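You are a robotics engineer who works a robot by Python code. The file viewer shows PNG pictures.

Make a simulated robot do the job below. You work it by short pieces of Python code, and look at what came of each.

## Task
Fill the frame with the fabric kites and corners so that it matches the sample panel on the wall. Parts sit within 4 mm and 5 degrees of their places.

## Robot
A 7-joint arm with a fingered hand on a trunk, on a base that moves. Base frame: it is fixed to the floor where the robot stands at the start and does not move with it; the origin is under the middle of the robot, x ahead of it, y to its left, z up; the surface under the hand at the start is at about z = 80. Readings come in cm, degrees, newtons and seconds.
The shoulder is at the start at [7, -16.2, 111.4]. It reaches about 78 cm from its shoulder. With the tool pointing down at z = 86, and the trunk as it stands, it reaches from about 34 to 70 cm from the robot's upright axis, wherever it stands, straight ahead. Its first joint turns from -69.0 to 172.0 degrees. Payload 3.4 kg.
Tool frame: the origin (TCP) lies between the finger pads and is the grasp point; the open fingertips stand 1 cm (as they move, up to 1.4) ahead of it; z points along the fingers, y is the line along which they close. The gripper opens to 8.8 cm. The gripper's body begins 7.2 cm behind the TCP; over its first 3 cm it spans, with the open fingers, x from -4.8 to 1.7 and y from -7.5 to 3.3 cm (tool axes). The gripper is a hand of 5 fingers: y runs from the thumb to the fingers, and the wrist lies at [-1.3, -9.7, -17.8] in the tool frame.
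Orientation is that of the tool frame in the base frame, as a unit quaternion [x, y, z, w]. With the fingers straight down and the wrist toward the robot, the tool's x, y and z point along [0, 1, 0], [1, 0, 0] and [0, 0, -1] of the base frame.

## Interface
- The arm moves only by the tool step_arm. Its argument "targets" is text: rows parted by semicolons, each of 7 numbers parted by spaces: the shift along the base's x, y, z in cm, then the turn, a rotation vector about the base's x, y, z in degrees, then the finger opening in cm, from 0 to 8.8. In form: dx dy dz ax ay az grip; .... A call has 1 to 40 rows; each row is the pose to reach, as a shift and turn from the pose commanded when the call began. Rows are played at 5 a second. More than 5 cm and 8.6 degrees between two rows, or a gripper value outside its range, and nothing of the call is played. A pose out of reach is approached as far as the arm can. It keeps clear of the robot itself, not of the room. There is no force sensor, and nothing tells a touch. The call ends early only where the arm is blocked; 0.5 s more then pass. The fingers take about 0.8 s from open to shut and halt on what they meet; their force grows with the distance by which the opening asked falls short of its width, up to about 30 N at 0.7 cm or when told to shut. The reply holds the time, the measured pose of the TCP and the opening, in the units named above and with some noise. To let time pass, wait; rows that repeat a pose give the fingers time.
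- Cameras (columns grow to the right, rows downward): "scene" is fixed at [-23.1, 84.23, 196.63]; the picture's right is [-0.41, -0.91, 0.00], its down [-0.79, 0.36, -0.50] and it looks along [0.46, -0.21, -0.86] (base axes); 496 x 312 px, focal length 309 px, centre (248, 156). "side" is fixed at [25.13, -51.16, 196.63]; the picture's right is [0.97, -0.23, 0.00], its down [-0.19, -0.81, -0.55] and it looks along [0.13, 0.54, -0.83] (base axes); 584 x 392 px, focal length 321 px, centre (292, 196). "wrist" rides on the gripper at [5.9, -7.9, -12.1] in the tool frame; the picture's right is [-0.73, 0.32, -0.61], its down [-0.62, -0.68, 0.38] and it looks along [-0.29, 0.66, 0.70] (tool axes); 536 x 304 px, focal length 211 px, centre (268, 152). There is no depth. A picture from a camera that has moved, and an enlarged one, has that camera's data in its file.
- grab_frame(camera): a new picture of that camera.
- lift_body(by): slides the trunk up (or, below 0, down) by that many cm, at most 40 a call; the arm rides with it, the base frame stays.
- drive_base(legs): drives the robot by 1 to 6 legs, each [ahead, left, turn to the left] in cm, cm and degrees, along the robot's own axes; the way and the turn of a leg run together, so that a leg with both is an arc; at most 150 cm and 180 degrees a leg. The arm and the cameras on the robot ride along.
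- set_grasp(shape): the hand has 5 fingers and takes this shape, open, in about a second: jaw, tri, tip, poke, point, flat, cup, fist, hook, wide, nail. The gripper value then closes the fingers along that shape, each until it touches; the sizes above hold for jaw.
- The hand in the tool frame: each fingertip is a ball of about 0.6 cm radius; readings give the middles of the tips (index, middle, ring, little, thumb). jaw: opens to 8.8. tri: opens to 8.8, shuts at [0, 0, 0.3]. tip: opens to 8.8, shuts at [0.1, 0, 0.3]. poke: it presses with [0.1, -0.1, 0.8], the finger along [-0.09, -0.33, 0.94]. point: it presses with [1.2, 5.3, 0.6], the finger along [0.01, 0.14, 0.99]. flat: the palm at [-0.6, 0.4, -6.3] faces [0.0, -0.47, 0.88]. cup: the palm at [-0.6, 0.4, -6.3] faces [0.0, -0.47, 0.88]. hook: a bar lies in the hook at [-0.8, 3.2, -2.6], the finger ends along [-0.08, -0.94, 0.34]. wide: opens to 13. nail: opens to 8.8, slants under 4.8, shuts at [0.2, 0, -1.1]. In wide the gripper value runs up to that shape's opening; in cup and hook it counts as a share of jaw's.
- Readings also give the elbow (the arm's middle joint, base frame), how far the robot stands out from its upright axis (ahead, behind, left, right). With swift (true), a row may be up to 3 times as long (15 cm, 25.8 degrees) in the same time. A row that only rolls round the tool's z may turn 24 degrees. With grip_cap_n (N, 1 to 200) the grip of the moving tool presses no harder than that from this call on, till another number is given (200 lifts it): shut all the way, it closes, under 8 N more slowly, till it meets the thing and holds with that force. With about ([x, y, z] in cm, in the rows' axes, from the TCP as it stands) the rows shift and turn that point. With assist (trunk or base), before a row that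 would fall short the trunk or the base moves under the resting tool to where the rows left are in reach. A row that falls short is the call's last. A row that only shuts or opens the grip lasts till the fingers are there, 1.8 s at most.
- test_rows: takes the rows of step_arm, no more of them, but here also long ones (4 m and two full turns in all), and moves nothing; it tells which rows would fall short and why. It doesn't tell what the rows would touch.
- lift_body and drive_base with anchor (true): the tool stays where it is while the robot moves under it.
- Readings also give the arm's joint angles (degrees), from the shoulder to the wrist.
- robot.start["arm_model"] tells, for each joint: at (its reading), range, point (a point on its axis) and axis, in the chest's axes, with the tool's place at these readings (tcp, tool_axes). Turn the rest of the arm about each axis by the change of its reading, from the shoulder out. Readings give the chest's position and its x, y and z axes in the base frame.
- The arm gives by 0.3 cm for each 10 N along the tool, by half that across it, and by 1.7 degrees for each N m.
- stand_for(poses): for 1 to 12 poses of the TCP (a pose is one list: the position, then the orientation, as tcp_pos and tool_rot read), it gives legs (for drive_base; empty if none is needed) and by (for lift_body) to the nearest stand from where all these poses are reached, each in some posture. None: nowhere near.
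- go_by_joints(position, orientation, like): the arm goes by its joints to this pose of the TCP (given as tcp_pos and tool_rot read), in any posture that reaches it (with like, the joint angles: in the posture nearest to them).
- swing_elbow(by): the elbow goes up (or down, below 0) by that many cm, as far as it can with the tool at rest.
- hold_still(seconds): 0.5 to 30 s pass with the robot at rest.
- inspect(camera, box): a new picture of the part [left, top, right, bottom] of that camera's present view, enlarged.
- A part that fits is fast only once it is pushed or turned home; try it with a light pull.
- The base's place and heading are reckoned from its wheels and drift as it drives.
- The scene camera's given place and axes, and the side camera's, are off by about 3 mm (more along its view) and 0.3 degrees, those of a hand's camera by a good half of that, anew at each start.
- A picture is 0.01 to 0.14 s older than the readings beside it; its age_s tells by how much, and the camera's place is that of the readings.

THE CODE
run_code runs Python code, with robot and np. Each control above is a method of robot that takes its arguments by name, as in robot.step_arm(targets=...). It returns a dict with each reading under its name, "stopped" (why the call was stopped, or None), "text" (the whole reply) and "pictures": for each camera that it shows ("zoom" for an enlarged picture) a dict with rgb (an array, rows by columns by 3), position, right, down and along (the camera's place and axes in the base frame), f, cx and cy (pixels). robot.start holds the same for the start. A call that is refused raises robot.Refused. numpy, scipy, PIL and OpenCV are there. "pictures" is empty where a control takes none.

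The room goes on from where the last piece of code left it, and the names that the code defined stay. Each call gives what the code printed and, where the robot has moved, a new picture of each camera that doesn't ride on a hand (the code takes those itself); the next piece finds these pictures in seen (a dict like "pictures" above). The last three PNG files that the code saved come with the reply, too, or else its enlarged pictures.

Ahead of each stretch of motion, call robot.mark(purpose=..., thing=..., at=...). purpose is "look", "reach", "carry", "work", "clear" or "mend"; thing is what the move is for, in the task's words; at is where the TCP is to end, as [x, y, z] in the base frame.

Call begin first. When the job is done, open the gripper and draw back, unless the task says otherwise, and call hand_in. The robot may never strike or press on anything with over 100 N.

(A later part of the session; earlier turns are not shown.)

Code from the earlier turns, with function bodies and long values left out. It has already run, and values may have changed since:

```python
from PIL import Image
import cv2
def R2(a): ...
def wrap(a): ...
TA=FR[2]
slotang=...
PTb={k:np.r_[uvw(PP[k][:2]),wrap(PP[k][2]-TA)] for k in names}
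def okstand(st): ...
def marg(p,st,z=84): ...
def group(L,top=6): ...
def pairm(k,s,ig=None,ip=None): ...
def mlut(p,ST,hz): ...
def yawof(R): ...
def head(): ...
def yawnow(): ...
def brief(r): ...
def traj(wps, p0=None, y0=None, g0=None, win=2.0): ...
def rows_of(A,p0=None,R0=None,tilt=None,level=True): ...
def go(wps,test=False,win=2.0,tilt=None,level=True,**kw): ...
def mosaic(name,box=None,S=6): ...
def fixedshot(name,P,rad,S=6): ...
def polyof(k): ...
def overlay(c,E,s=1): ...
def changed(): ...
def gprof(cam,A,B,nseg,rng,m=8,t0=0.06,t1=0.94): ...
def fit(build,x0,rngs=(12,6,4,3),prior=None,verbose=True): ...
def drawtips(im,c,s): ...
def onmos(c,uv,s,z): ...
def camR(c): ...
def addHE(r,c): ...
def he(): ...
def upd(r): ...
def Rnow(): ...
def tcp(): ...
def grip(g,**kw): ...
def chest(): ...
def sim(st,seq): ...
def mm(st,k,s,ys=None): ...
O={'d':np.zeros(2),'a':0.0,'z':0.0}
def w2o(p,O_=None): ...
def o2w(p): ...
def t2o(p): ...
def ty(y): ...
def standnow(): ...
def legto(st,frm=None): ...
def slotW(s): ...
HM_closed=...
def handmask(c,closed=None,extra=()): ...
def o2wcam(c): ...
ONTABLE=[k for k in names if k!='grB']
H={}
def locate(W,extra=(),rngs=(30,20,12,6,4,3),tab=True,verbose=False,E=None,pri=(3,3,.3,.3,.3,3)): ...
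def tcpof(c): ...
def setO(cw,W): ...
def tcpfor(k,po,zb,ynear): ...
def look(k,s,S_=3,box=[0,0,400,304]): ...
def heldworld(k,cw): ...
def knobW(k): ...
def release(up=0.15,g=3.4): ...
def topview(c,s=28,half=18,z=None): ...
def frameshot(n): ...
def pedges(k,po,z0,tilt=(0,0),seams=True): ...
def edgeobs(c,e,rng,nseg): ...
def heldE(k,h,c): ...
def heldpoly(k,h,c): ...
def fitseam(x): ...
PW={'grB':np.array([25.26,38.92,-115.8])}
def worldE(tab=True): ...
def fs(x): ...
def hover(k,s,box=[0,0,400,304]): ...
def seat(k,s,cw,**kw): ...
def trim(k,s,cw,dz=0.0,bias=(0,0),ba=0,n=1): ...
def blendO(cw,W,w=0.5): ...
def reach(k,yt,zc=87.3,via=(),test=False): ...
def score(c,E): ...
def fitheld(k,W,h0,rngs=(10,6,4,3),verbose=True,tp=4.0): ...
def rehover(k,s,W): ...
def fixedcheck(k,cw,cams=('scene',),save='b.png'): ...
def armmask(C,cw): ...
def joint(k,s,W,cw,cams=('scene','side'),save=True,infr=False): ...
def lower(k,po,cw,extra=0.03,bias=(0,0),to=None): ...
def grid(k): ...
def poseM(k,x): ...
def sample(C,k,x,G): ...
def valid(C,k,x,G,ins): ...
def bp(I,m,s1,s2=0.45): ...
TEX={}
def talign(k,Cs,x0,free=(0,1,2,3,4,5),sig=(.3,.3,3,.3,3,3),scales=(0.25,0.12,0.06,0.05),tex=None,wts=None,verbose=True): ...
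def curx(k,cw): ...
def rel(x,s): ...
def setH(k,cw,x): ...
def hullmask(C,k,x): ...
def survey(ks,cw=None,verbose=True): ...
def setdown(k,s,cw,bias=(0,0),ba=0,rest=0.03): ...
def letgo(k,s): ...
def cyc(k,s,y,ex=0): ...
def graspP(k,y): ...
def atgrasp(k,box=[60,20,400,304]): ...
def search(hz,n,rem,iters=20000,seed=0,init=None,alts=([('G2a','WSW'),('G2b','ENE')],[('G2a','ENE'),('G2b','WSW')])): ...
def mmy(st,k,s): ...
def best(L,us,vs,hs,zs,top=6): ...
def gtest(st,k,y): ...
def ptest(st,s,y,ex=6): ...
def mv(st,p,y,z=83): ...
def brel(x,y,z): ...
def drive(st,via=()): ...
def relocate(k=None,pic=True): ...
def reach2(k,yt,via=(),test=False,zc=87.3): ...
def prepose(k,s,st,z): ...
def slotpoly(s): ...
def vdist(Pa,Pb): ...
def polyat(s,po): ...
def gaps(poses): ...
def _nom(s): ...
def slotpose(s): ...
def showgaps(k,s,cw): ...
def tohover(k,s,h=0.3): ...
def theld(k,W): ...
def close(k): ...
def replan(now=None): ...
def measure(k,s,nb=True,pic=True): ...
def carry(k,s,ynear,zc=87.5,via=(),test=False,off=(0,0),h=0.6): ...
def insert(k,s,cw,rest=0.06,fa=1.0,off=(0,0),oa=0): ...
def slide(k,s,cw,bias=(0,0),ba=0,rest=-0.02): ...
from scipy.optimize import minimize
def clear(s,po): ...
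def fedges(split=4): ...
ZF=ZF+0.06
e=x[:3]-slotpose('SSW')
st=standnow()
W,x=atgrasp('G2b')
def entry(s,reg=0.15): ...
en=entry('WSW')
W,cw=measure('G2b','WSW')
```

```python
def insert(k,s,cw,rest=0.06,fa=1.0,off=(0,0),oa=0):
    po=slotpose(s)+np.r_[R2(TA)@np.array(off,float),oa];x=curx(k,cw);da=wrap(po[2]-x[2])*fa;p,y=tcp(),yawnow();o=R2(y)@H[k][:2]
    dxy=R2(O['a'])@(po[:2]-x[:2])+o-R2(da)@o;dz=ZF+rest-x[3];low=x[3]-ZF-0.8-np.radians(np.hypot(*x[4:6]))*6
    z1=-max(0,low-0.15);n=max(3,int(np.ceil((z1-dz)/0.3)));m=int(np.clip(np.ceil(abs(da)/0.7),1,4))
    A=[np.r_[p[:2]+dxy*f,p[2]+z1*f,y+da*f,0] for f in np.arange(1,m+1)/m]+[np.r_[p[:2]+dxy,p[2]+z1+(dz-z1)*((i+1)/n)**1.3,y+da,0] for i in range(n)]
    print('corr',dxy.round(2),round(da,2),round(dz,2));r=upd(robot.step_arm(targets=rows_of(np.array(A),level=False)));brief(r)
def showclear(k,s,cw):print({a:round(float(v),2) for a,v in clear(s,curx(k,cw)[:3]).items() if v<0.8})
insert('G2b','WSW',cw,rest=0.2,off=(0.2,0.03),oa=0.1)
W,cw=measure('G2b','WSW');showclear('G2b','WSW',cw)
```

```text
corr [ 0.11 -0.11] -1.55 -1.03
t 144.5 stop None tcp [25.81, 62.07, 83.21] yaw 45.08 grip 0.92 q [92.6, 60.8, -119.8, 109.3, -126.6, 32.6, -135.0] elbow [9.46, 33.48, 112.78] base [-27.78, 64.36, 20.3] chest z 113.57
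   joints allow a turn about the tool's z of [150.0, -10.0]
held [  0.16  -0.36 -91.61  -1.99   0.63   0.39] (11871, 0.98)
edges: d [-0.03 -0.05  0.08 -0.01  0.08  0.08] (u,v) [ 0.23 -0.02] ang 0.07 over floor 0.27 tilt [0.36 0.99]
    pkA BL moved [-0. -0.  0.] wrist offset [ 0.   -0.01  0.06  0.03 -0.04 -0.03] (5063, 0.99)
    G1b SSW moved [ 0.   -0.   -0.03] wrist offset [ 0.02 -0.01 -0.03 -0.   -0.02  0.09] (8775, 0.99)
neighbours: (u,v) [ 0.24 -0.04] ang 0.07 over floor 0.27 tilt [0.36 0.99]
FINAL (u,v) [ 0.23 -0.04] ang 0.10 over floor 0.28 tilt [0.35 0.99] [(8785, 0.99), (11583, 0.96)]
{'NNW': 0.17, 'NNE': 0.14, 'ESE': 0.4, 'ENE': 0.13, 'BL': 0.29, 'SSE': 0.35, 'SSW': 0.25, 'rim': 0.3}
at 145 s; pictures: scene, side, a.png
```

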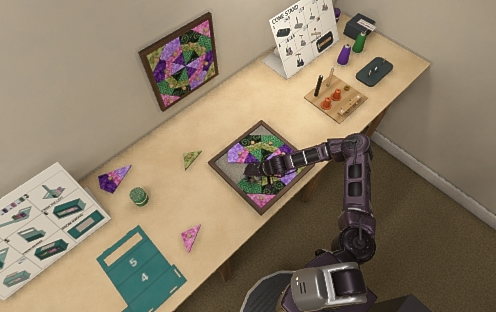

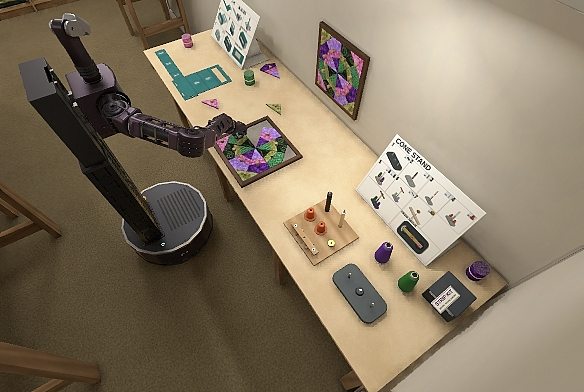

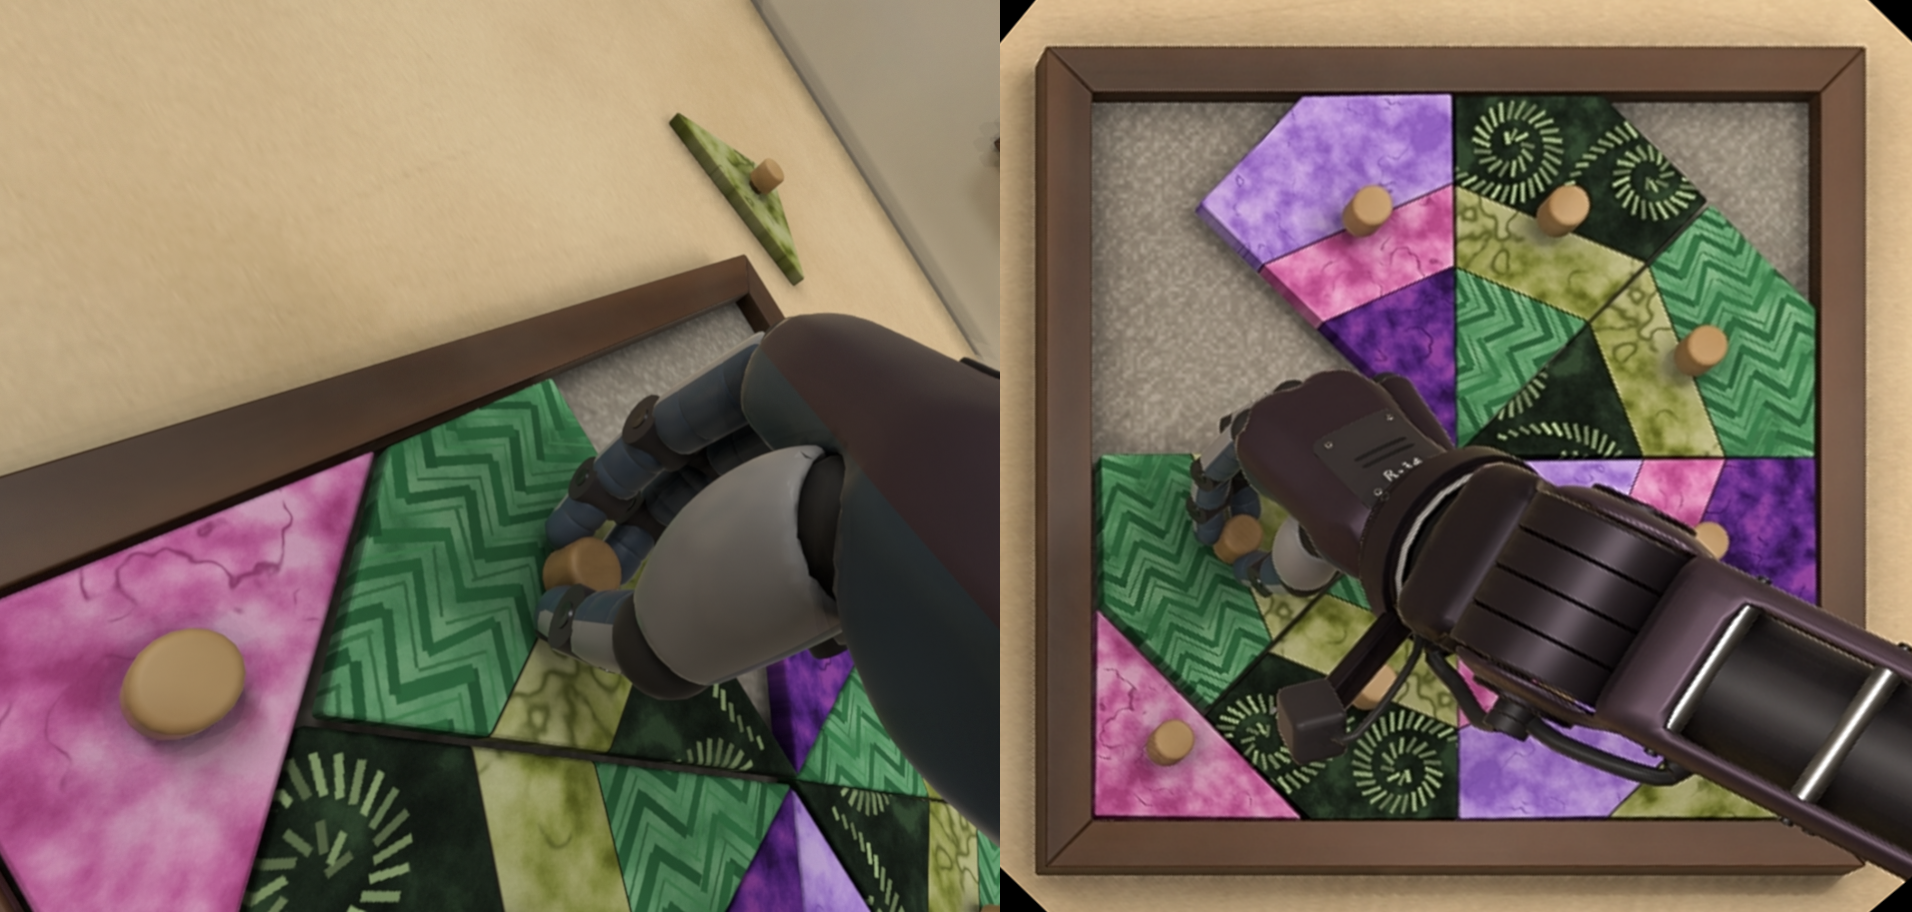

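```python
import inspect as _i
W,cw=measure('G2b','WSW');showclear('G2b','WSW',cw)
```

```text
held [  0.16  -0.36 -91.61  -1.99   0.62   0.39] (11872, 0.98)
edges: d [-0.03 -0.04  0.07 -0.02  0.07  0.08] (u,v) [ 0.24 -0.02] ang 0.07 over floor 0.26 tilt [0.35 0.98]
    pkA BL moved [-0. -0. -0.] wrist offset [-0.   -0.02  0.06  0.03 -0.04 -0.03] (5063, 0.99)
    G1b SSW moved [ 0. -0. -0.] wrist offset [ 0.01 -0.01 -0.03 -0.   -0.01  0.1 ] (8775, 0.99)
neighbours: (u,v) [ 0.24 -0.04] ang 0.07 over floor 0.27 tilt [0.35 0.98]
FINAL (u,v) [ 0.23 -0.04] ang 0.10 over floor 0.28 tilt [0.35 0.98] [(8788, 0.99), (11589, 0.96)]
{'NNW': 0.17, 'NNE': 0.14, 'ESE': 0.4, 'ENE': 0.13, 'BL': 0.29, 'SSE': 0.34, 'SSW': 0.25, 'rim': 0.3}
at 145 s; pictures: a.png
```

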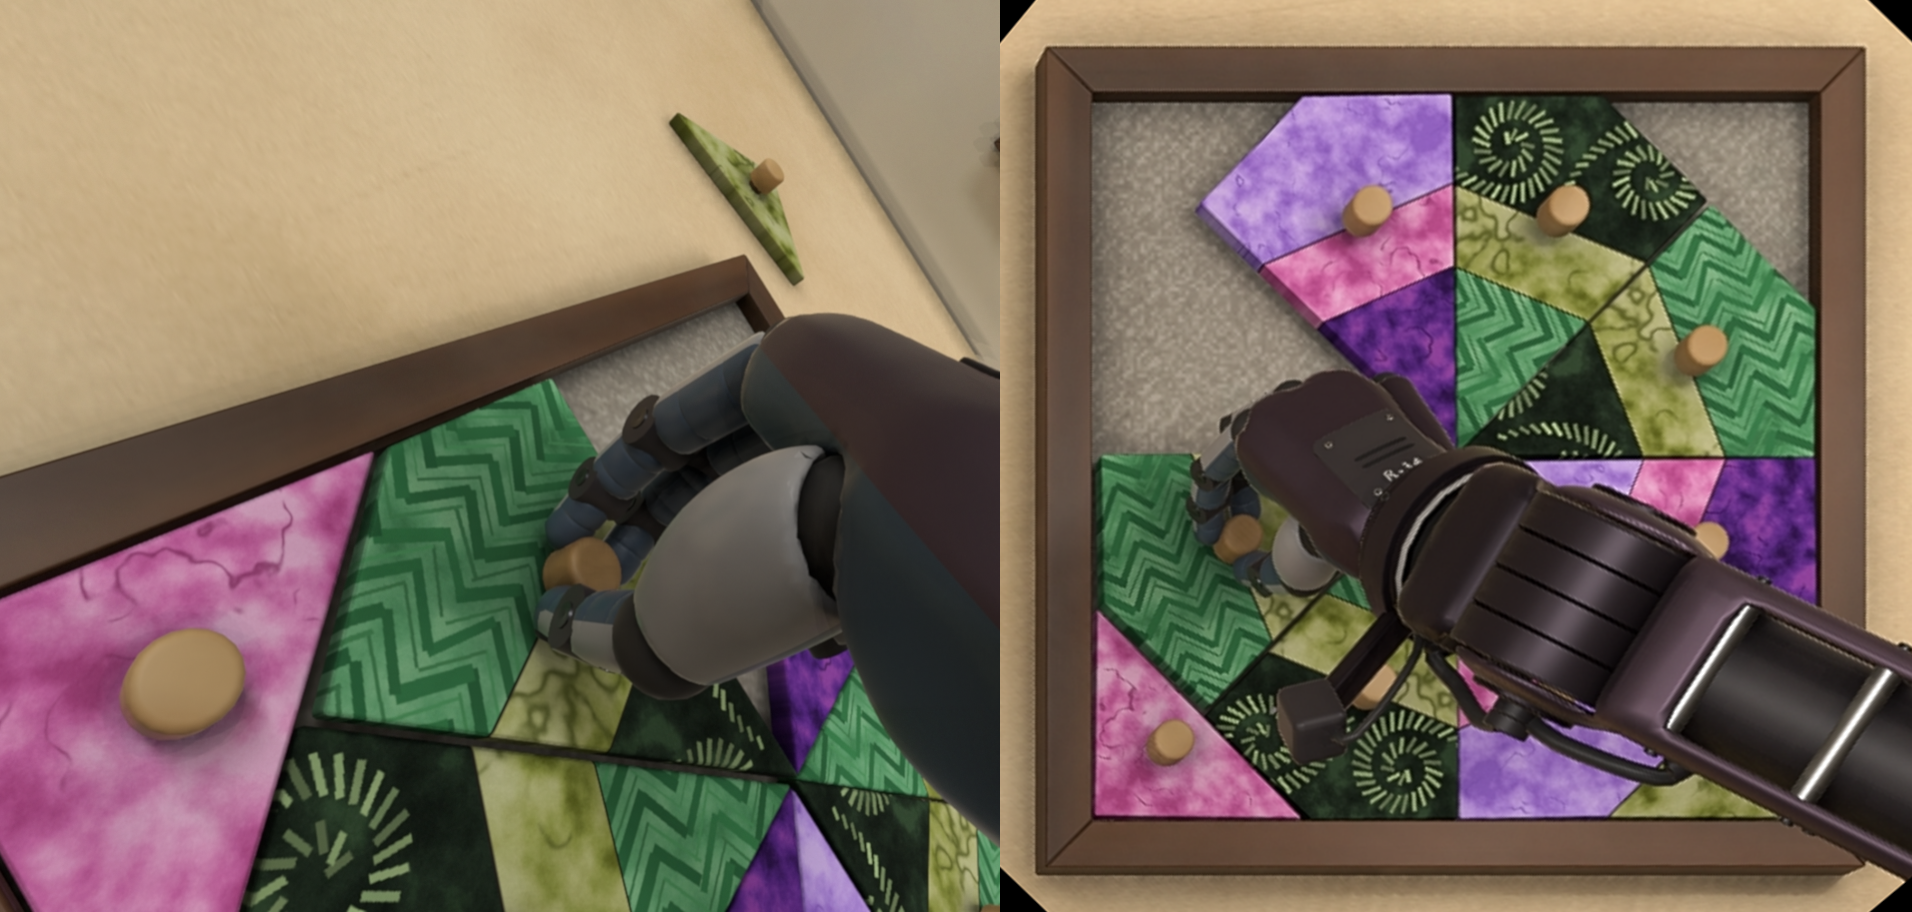

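```python
slide('G2b','WSW',cw,bias=(-0.02,0.02),rest=-0.03)
W,cw=measure('G2b','WSW');showclear('G2b','WSW',cw)
```

```text
t 145.6 stop None tcp [25.69, 62.06, 82.85] yaw 45.08 grip 0.92 q [91.8, 60.9, -119.4, 109.8, -128.2, 32.8, -133.8] elbow [9.12, 33.54, 112.91] base [-27.78, 64.36, 20.3] chest z 113.57
   joints allow a turn about the tool's z of [150.0, -10.0]
asked [-0.26 -0.03] -0.1 -0.31
held [  0.17  -0.39 -91.4   -1.97  -0.39  -0.09] (11809, 0.98)
edges: d [-0.02 -0.04  0.06 -0.12  0.13 -0.04] (u,v) [0.01 0.09] ang 0.27 over floor -0.02 tilt [-0.07 -0.14]
    pkA BL moved [-0.03  0.01  0.34] wrist offset [ 0.01 -0.01  0.05  0.02 -0.04 -0.03] (5069, 0.99)
    G1b SSW moved [0.   0.   0.04] wrist offset [ 0.02 -0.   -0.01 -0.01 -0.04  0.09] (8879, 0.99)
neighbours: (u,v) [0.03 0.08] ang 0.27 over floor -0.02 tilt [-0.07 -0.14]
FINAL (u,v) [0.02 0.07] ang 0.30 over floor -0.02 tilt [-0.07 -0.14] [(8741, 0.99), (11632, 0.96)]
{'NNW': 0.38, 'NNE': 0.27, 'ESE': 0.37, 'ENE': 0.2, 'BL': 0.12, 'SSE': 0.31, 'SSW': 0.16, 'rim': 0.17}
at 146 s; pictures: scene, side, a.png
```

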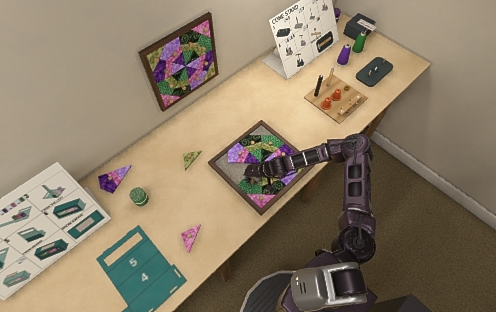

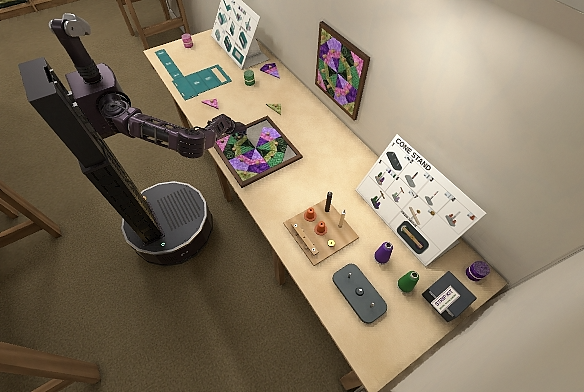

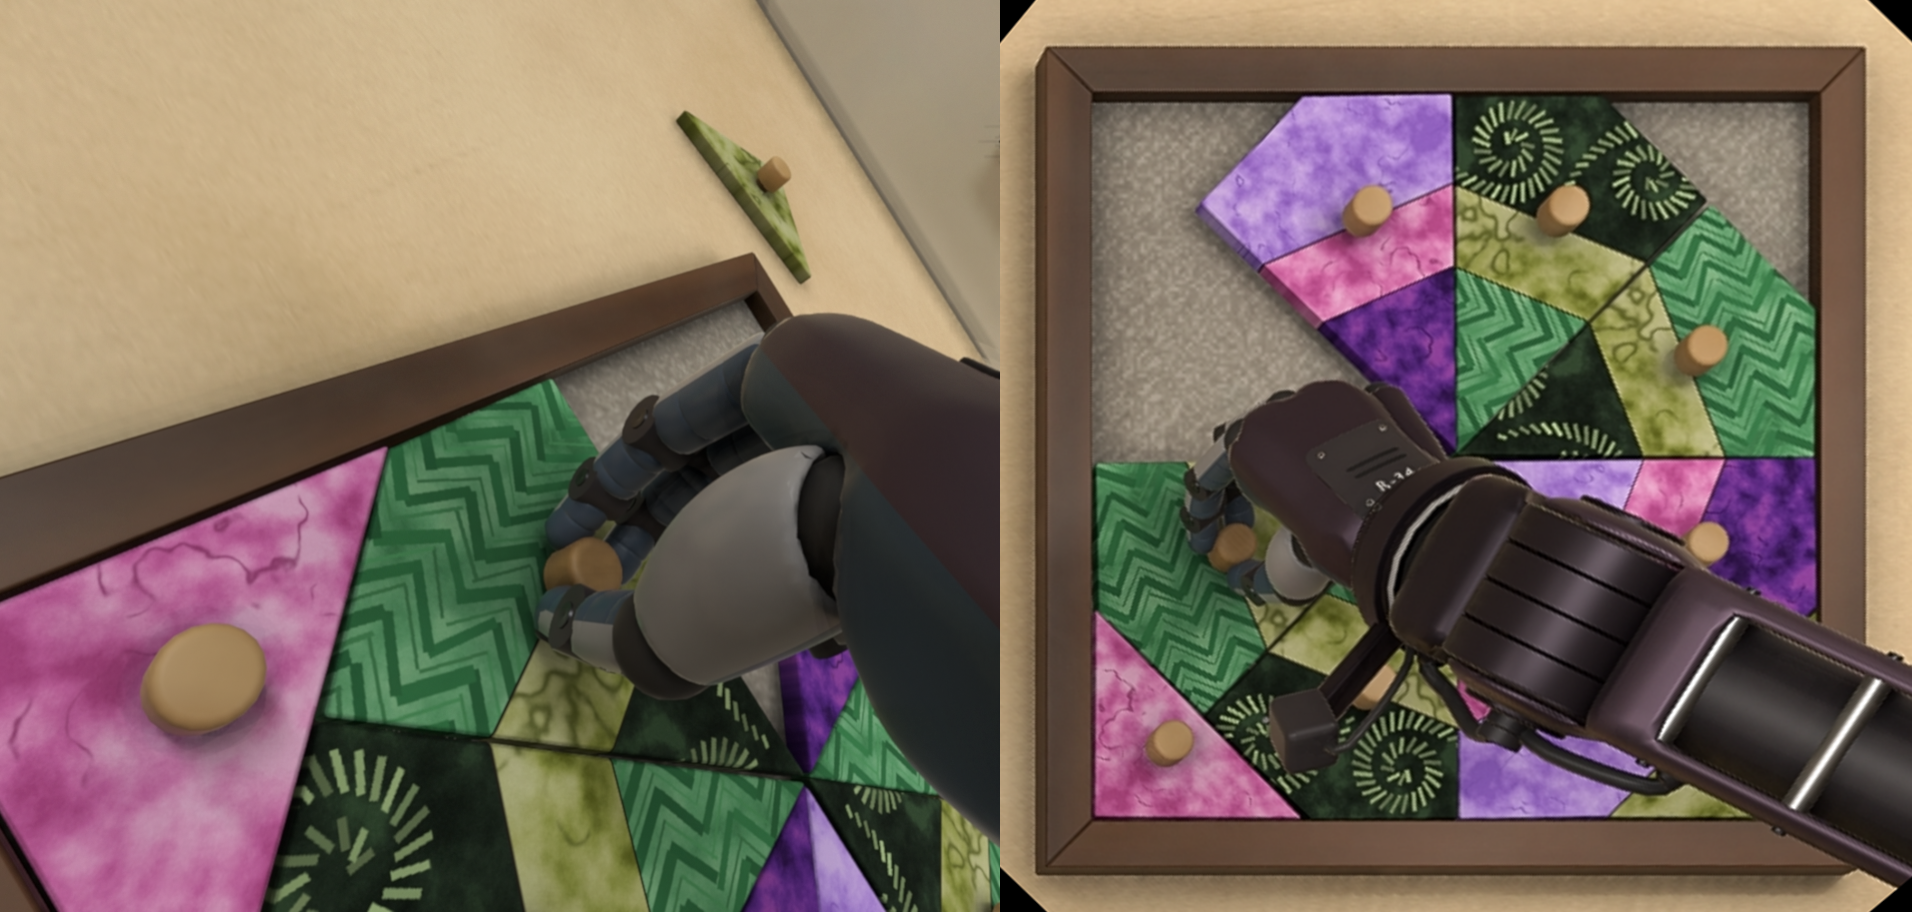

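```python
W,cw=letgo('G2b','WSW');blendO(cw,W)
st=standnow();print(st,mmy(st,'pkB','TR'), PTb['pkB'], wrap(slotang['TR']-PTb['pkB'][2]))
for y in (30,45,60):
    print(y,sim(np.r_[st[:3],chest()[0][2]],cyc('pkB','TR',y)))
print(ONTABLE)
```

```text
t 147.1 stop None tcp [25.68, 62.04, 82.8] yaw 45.08 grip 3.51 q [91.8, 60.9, -119.5, 109.7, -128.1, 32.7, -133.9] elbow [9.12, 33.54, 112.91] base [-27.78, 64.36, 20.3] chest z 113.57
   joints allow a turn about the tool's z of [150.0, -10.0]
held [  0.2   -0.38 -91.39  -1.91  -0.43  -0.13] (9107, 0.97)
edges: d [-0.03 -0.04  0.08 -0.12  0.16 -0.03] (u,v) [0.   0.08] ang 0.29 over floor -0.01 tilt [-0.08 -0.11]
    pkA BL moved [-0.   -0.   -0.01] wrist offset [ 0.01 -0.01  0.03  0.02 -0.03 -0.03] (5106, 0.99)
    G1b SSW moved [0.   0.   0.01] wrist offset [ 0.02  0.01 -0.01 -0.02 -0.01  0.08] (8944, 0.99)
neighbours: (u,v) [0.02 0.07] ang 0.29 over floor -0.02 tilt [-0.08 -0.11]
FINAL (u,v) [0.02 0.07] ang 0.33 over floor -0.01 tilt [-0.08 -0.11] [(8471, 0.97), (10260, 0.97)]
O [0.31 1.6 ] 0.97 dz -0.08
[ -5.14465567  69.34308927  -0.15481338 113.57      ] (12, 45) [44.71864888 81.23079683 27.7883358 ] -72.7883358020616
30 ok
45 ok
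60 ok
['P2b', 'grA', 'pkB']
at 147 s; pictures: scene, side, a.png
```

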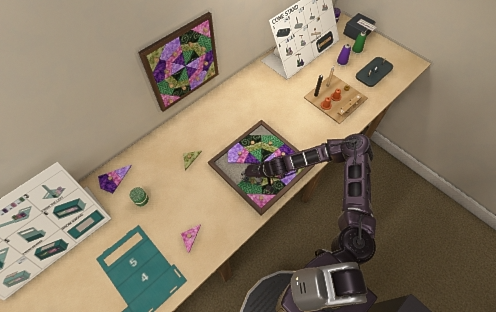

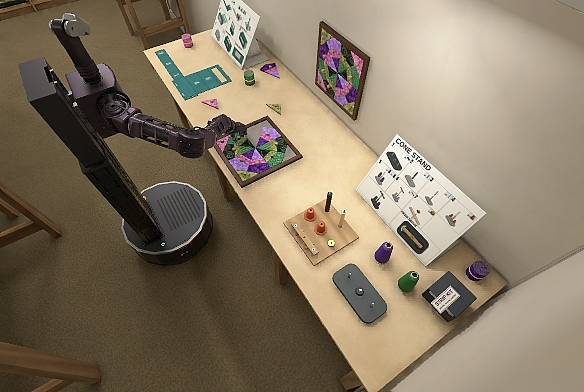

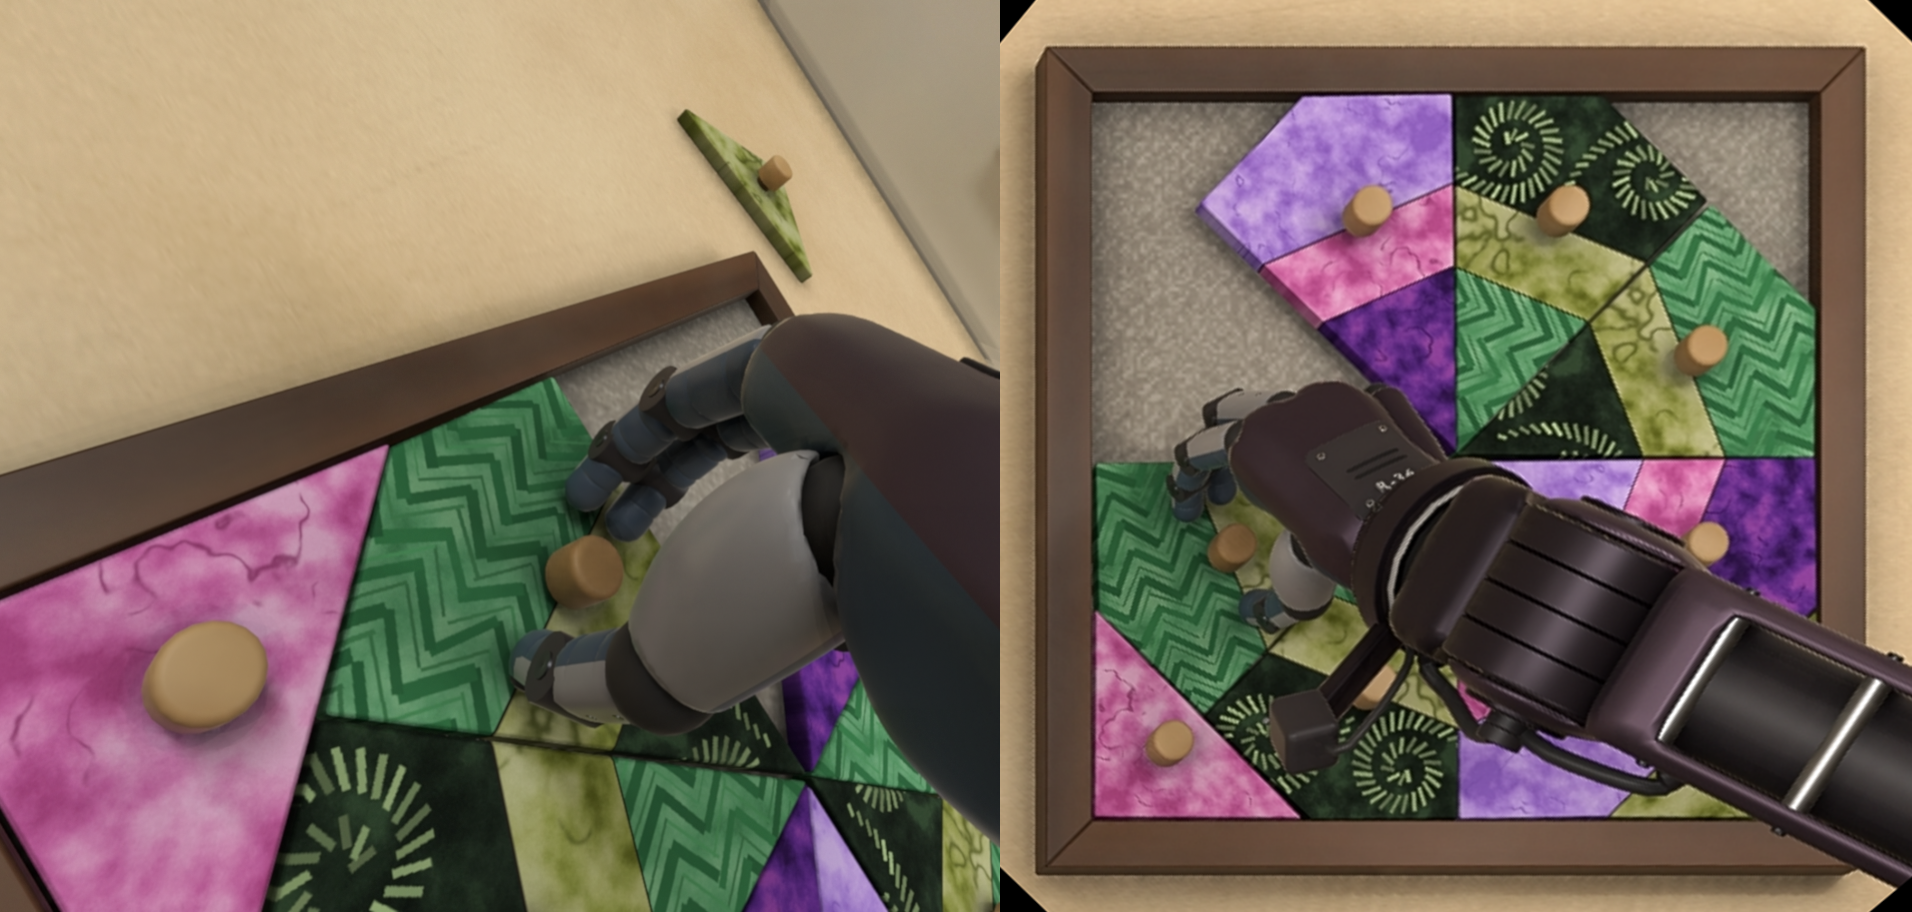

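```python
r=reach('pkB',45)
W,x=atgrasp('pkB')
survey(list(PW),o2wcam(W));replan('all');en=entry('TR')
```

```text
t 150.4 stop None tcp [14.81, 92.52, 82.17] yaw 65.18 grip 3.61 q [82.8, 11.7, -109.8, 91.0, -130.7, 42.8, -123.8] elbow [14.31, 58.74, 109.89] base [-27.78, 64.36, 20.3] chest z 114.43
   joints allow a turn about the tool's z of [100.0, -20.0]
  tex pkB [(2547, 0.97)] sd [0.023 0.019 0.371 0.038 0.407 0.786]
part [14.82 92.76 48.42 80.11 -0.19  0.26] minus expected [-0.03  0.02  0.26  0.06 -0.19  0.26] knob in hand frame [0.13 0.11] z -2.1
  grB BR (u,v) [-0.04  0.01] ang -0.26 over floor -0.02 tilt [ 0.07 -0.02] [(2592, 0.99), (6203, 0.97)]
  P1a NNW (u,v) [0.02 0.05] ang 0.78 over floor -0.01 tilt [0.01 0.02] [(18348, 0.98), (17989, 0.99)]
  G1a NNE (u,v) [-0.    0.04] ang 0.20 over floor -0.02 tilt [ 0.03 -0.01] [(17832, 0.99), (18120, 0.97)]
  P2a ESE (u,v) [-0.06  0.  ] ang 0.54 over floor -0.02 tilt [ 0.03 -0.  ] [(3263, 0.99), (18202, 0.98)]
  G2a ENE (u,v) [ 0.02 -0.02] ang -0.95 over floor -0.02 tilt [-0.01  0.02] [(13941, 1.0), (17813, 0.97)]
  pkA BL (u,v) [-0.01  0.03] ang -0.55 over floor -0.01 tilt [-0.06 -0.12] [None, (5197, 0.98)]
  P1b SSE (u,v) [-0.03 -0.09] ang -0.10 over floor -0.02 tilt [-0.01  0.01] [None, (17806, 0.98)]
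  G1b SSW (u,v) [-0.07 -0.09] ang 0.00 over floor -0.02 tilt [-0.04  0.01] [None, (18091, 0.98)]
  G2b WSW (u,v) [0.04 0.1 ] ang 0.24 over floor -0.04 tilt [-0.01 -0.05] [None, (18251, 0.98)]
target WNW [-0.07 -0.  ] 0.76 {('WSW', 'WNW'): [0.2, 0.19], ('WNW', 'NNW'): [0.2, 0.19], ('TL', 'WNW'): [0.16, 0.2], ('WNW', 'rim'): [0.11, 0.19]}
target TL [-0.03 -0.02] 0.32 {('TL', 'WNW'): [0.16, 0.2], ('TL', 'NNW'): [0.16, 0.11], ('TL', 'rim'): [0.16, 0.11, 0.16, 0.11]}
target TR [-0.04  0.04] -0.05 {('TR', 'NNE'): [0.18, 0.15], ('TR', 'ENE'): [0.2, 0.15], ('TR', 'rim'): [0.15, 0.15, 0.15, 0.15]}
entry TR [ 0.04 -0.03  0.05] {'NNE': 0.2, 'ENE': 0.21, 'rim': 0.14}
at 150 s; pictures: scene, side, a.png
```

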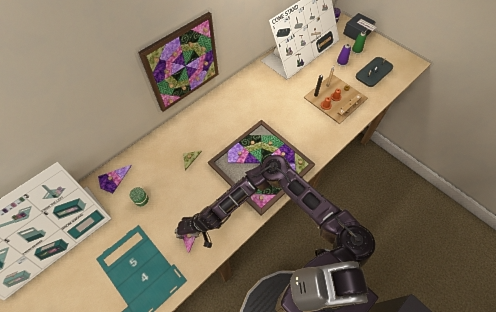

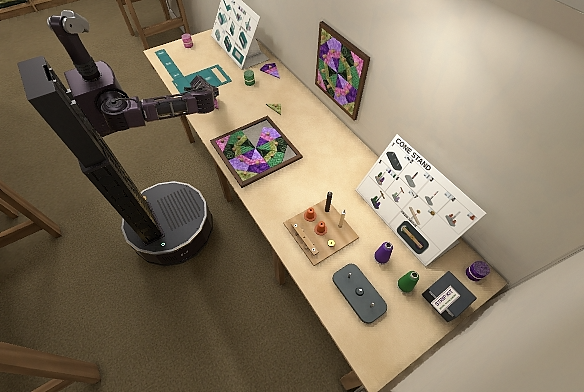

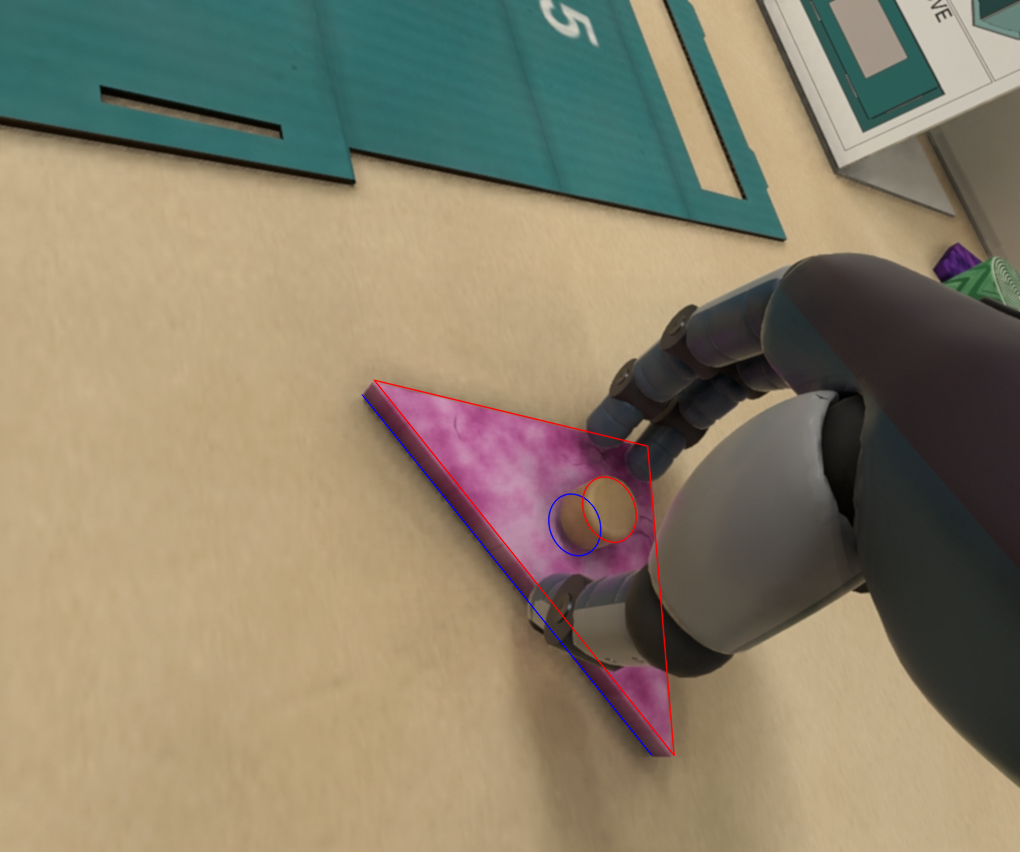

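```python
W=close('pkB')
r=carry('pkB','TR',ty(-28),off=en[:2])
W,cw=measure('pkB','TR');showclear('pkB','TR',cw)
```

```text
t 152.1 stop None tcp [14.85, 92.51, 82.19] yaw 65.18 grip 0.78 q [82.8, 11.8, -109.8, 91.0, -130.6, 42.8, -123.9] elbow [14.31, 58.74, 109.89] base [-27.78, 64.36, 20.3] chest z 114.43
   joints allow a turn about the tool's z of [100.0, -20.0]
[[0.84, 0.94, 0.22], [-0.68, 0.8, 0.41], [-2.01, -0.57, -4.71], [-2.97, -0.63, -5.28], [-0.01, -1.31, 0.21]]
held [ -0.12   0.2  -16.51  -2.11   0.11   0.33] (3825, 0.72)
Traceback (most recent call last):
  File "code92", line 1, in <module>
    W=close('pkB')
  File "code70", line 17, in close
    assert r['grip_width']>0.4 and q>0.75 and abs(H[k][3]+2.04)<0.3;return W
           ^^^^^^^^^^^^^^^^^^^^^^^^^^^^^^^^^^^^^^^^^^^^^^^^^^^^^^^^
AssertionError
at 152 s; pictures: scene, side, a.png
```

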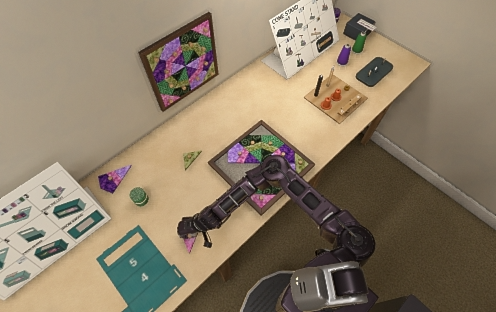

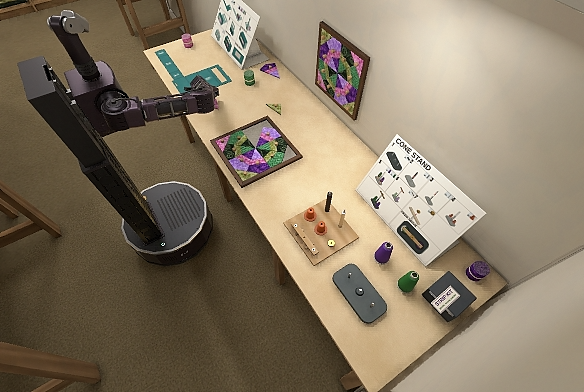

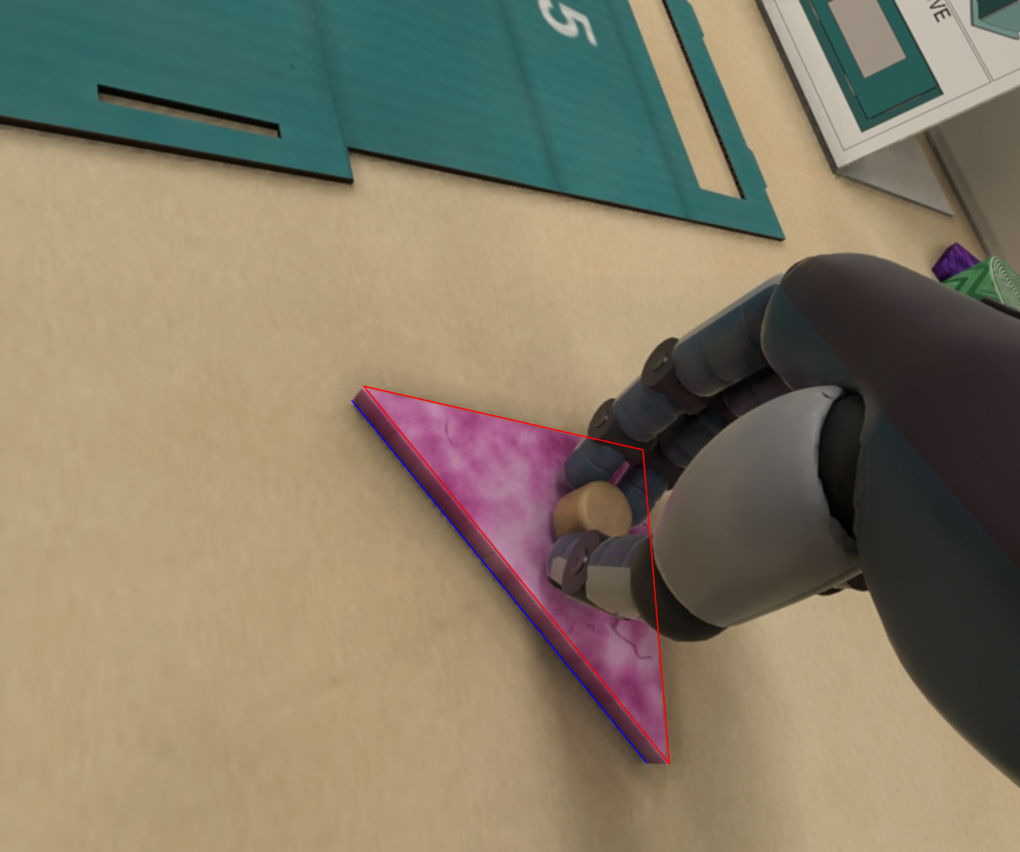

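```python
W=mosaic('wrist',[60,20,400,304],3);q=theld('pkB',W)
```

```text
held [ -0.12   0.2  -16.5   -2.1    0.11   0.27] (3827, 0.72)
at 152 s; pictures: 1767_zoom.png, 1768_zoom.png, 1769_zoom.png
```

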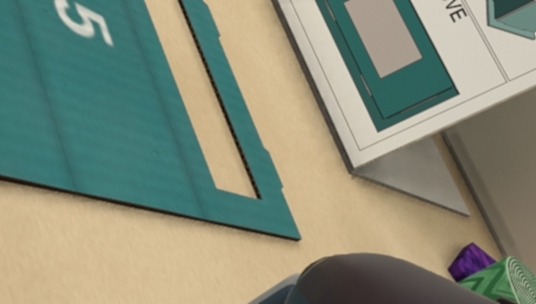

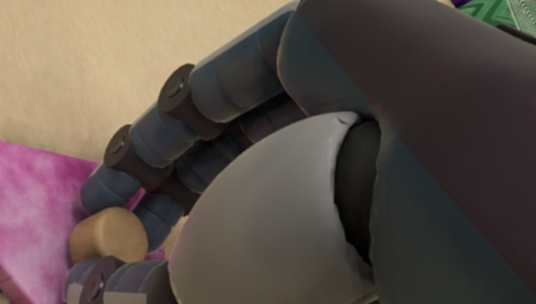

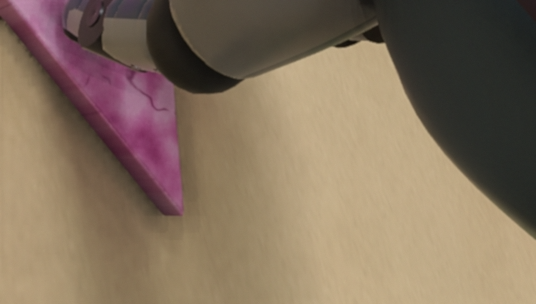

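```python
c=handmask(o2wcam(W));im=np.asarray(c['rgb']).copy();im[c['mask']>0]=im[c['mask']>0]*0.5+np.array([0,100,0])
x=curx('pkB',c);G,ins=grid('pkB');T_,tm=TEX['pkB'];m=valid(c,'pkB',x,G,ins)&tm;v=sample(c,'pkB',x,G)[0]
def u8(a):
    a=np.asarray(a,float);a=(a-a[m].min())/(a[m].max()-a[m].min());return (np.clip(a,0,1)*255*m[...,None]).astype(np.uint8)
Image.fromarray(im).save('a.png');Image.fromarray(cv2.resize(np.hstack([u8(T_),u8(v)]),None,fx=3,fy=3)).save('b.png');print(HM_closed)
```

```text
[[246. 178.]
 [254. 156.]
 [274. 135.]
 [290. 130.]
 [318. 108.]
 [335. 101.]
 [385. 117.]
 [450. 130.]
 [536. 128.]
 [536. 304.]
 [402. 304.]
 [372. 272.]
 [347. 224.]
 [330. 220.]
 [295. 234.]
 [276. 229.]
 [262. 219.]
 [243. 211.]
 [243. 196.]]
at 152 s; pictures: a.png, b.png
```

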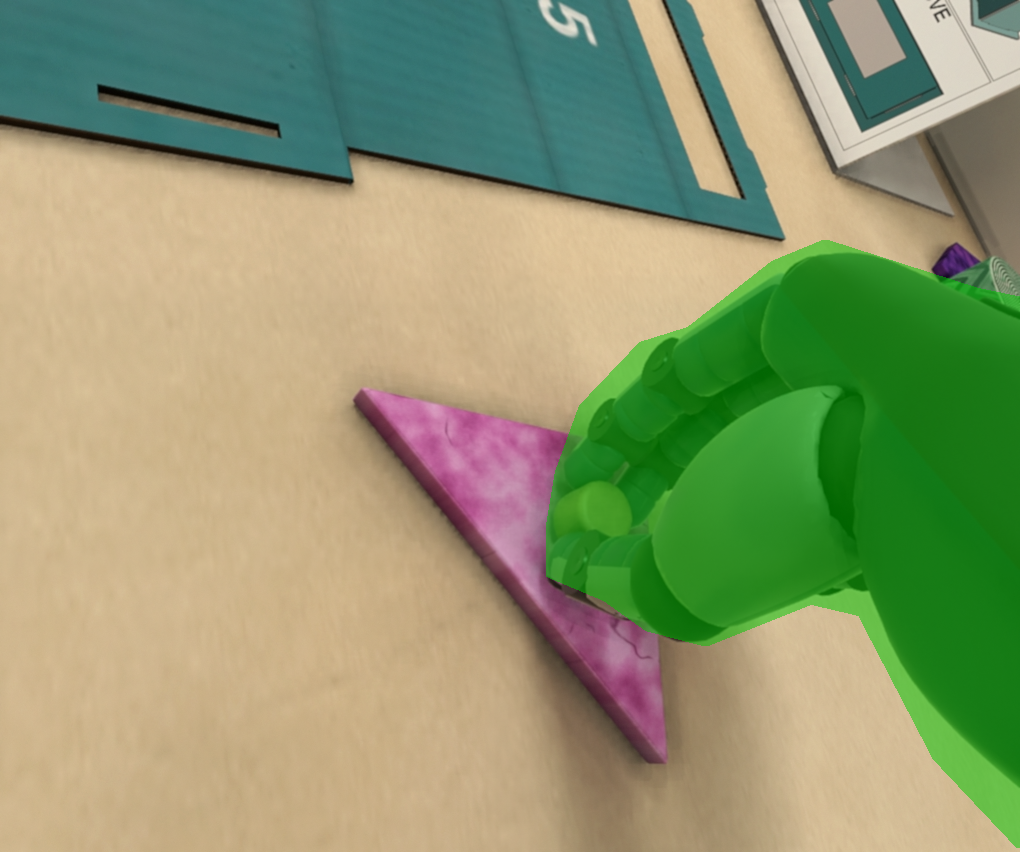

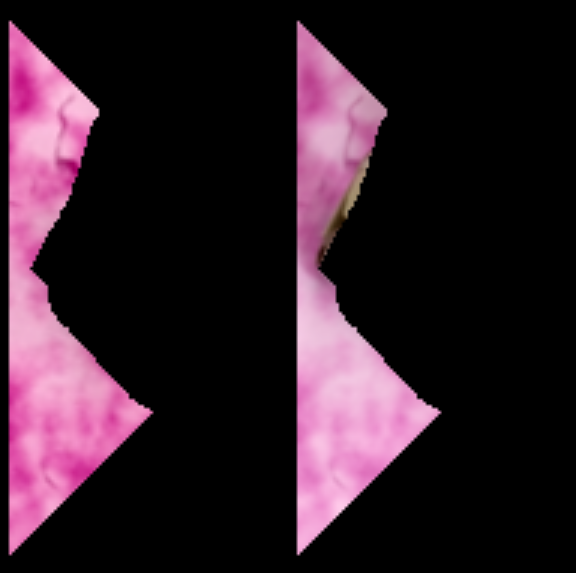

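```python
HM_closed[14:19]=[[295,238],[274,232],[260,225],[239,215],[239,196]]
q=theld('pkB',W);assert q>0.9
r=carry('pkB','TR',ty(-28),off=en[:2])
W,cw=measure('pkB','TR');showclear('pkB','TR',cw)
```

```text
held [ -0.1    0.2  -16.45  -2.12  -0.01  -0.04] (3335, 0.94)
t 156.5 stop None tcp [47.5, 47.94, 84.24] yaw -8.19 grip 0.74 q [80.3, 43.4, -103.2, 44.8, -107.0, 41.0, -135.5] elbow [13.48, 42.01, 110.52] base [-27.78, 64.36, 20.3] chest z 115.03
   joints allow a turn about the tool's z of [40.0, -10.0]
held [ -0.03   0.2  -18.75  -2.11   0.46   1.85] (3302, 0.95)
edges: d [ 0.03  0.06  0.01  0.03  0.01 -0.2 ] (u,v) [ 0.   -0.05] ang -2.41 over floor 1.24 tilt [0.92 2.03]
    G1a NNE moved [ 0.   -0.   -0.05] wrist offset [-0.06  0.01  0.07  0.07  0.12  0.1 ] (14461, 0.98)
    G2a ENE moved [ 0.   -0.    0.05] wrist offset [-0.04  0.01  0.17  0.05  0.17 -0.07] (6545, 0.97)
neighbours: (u,v) [-0.05 -0.02] ang -2.41 over floor 1.31 tilt [0.92 2.03]
FINAL (u,v) [-0.04 -0.03] ang -2.41 over floor 1.30 tilt [0.92 2.03] [(2912, 0.9)]
{'NNE': 0.15, 'ENE': -0.05, 'rim': -0.01}
at 156 s; pictures: scene, side, a.png
```

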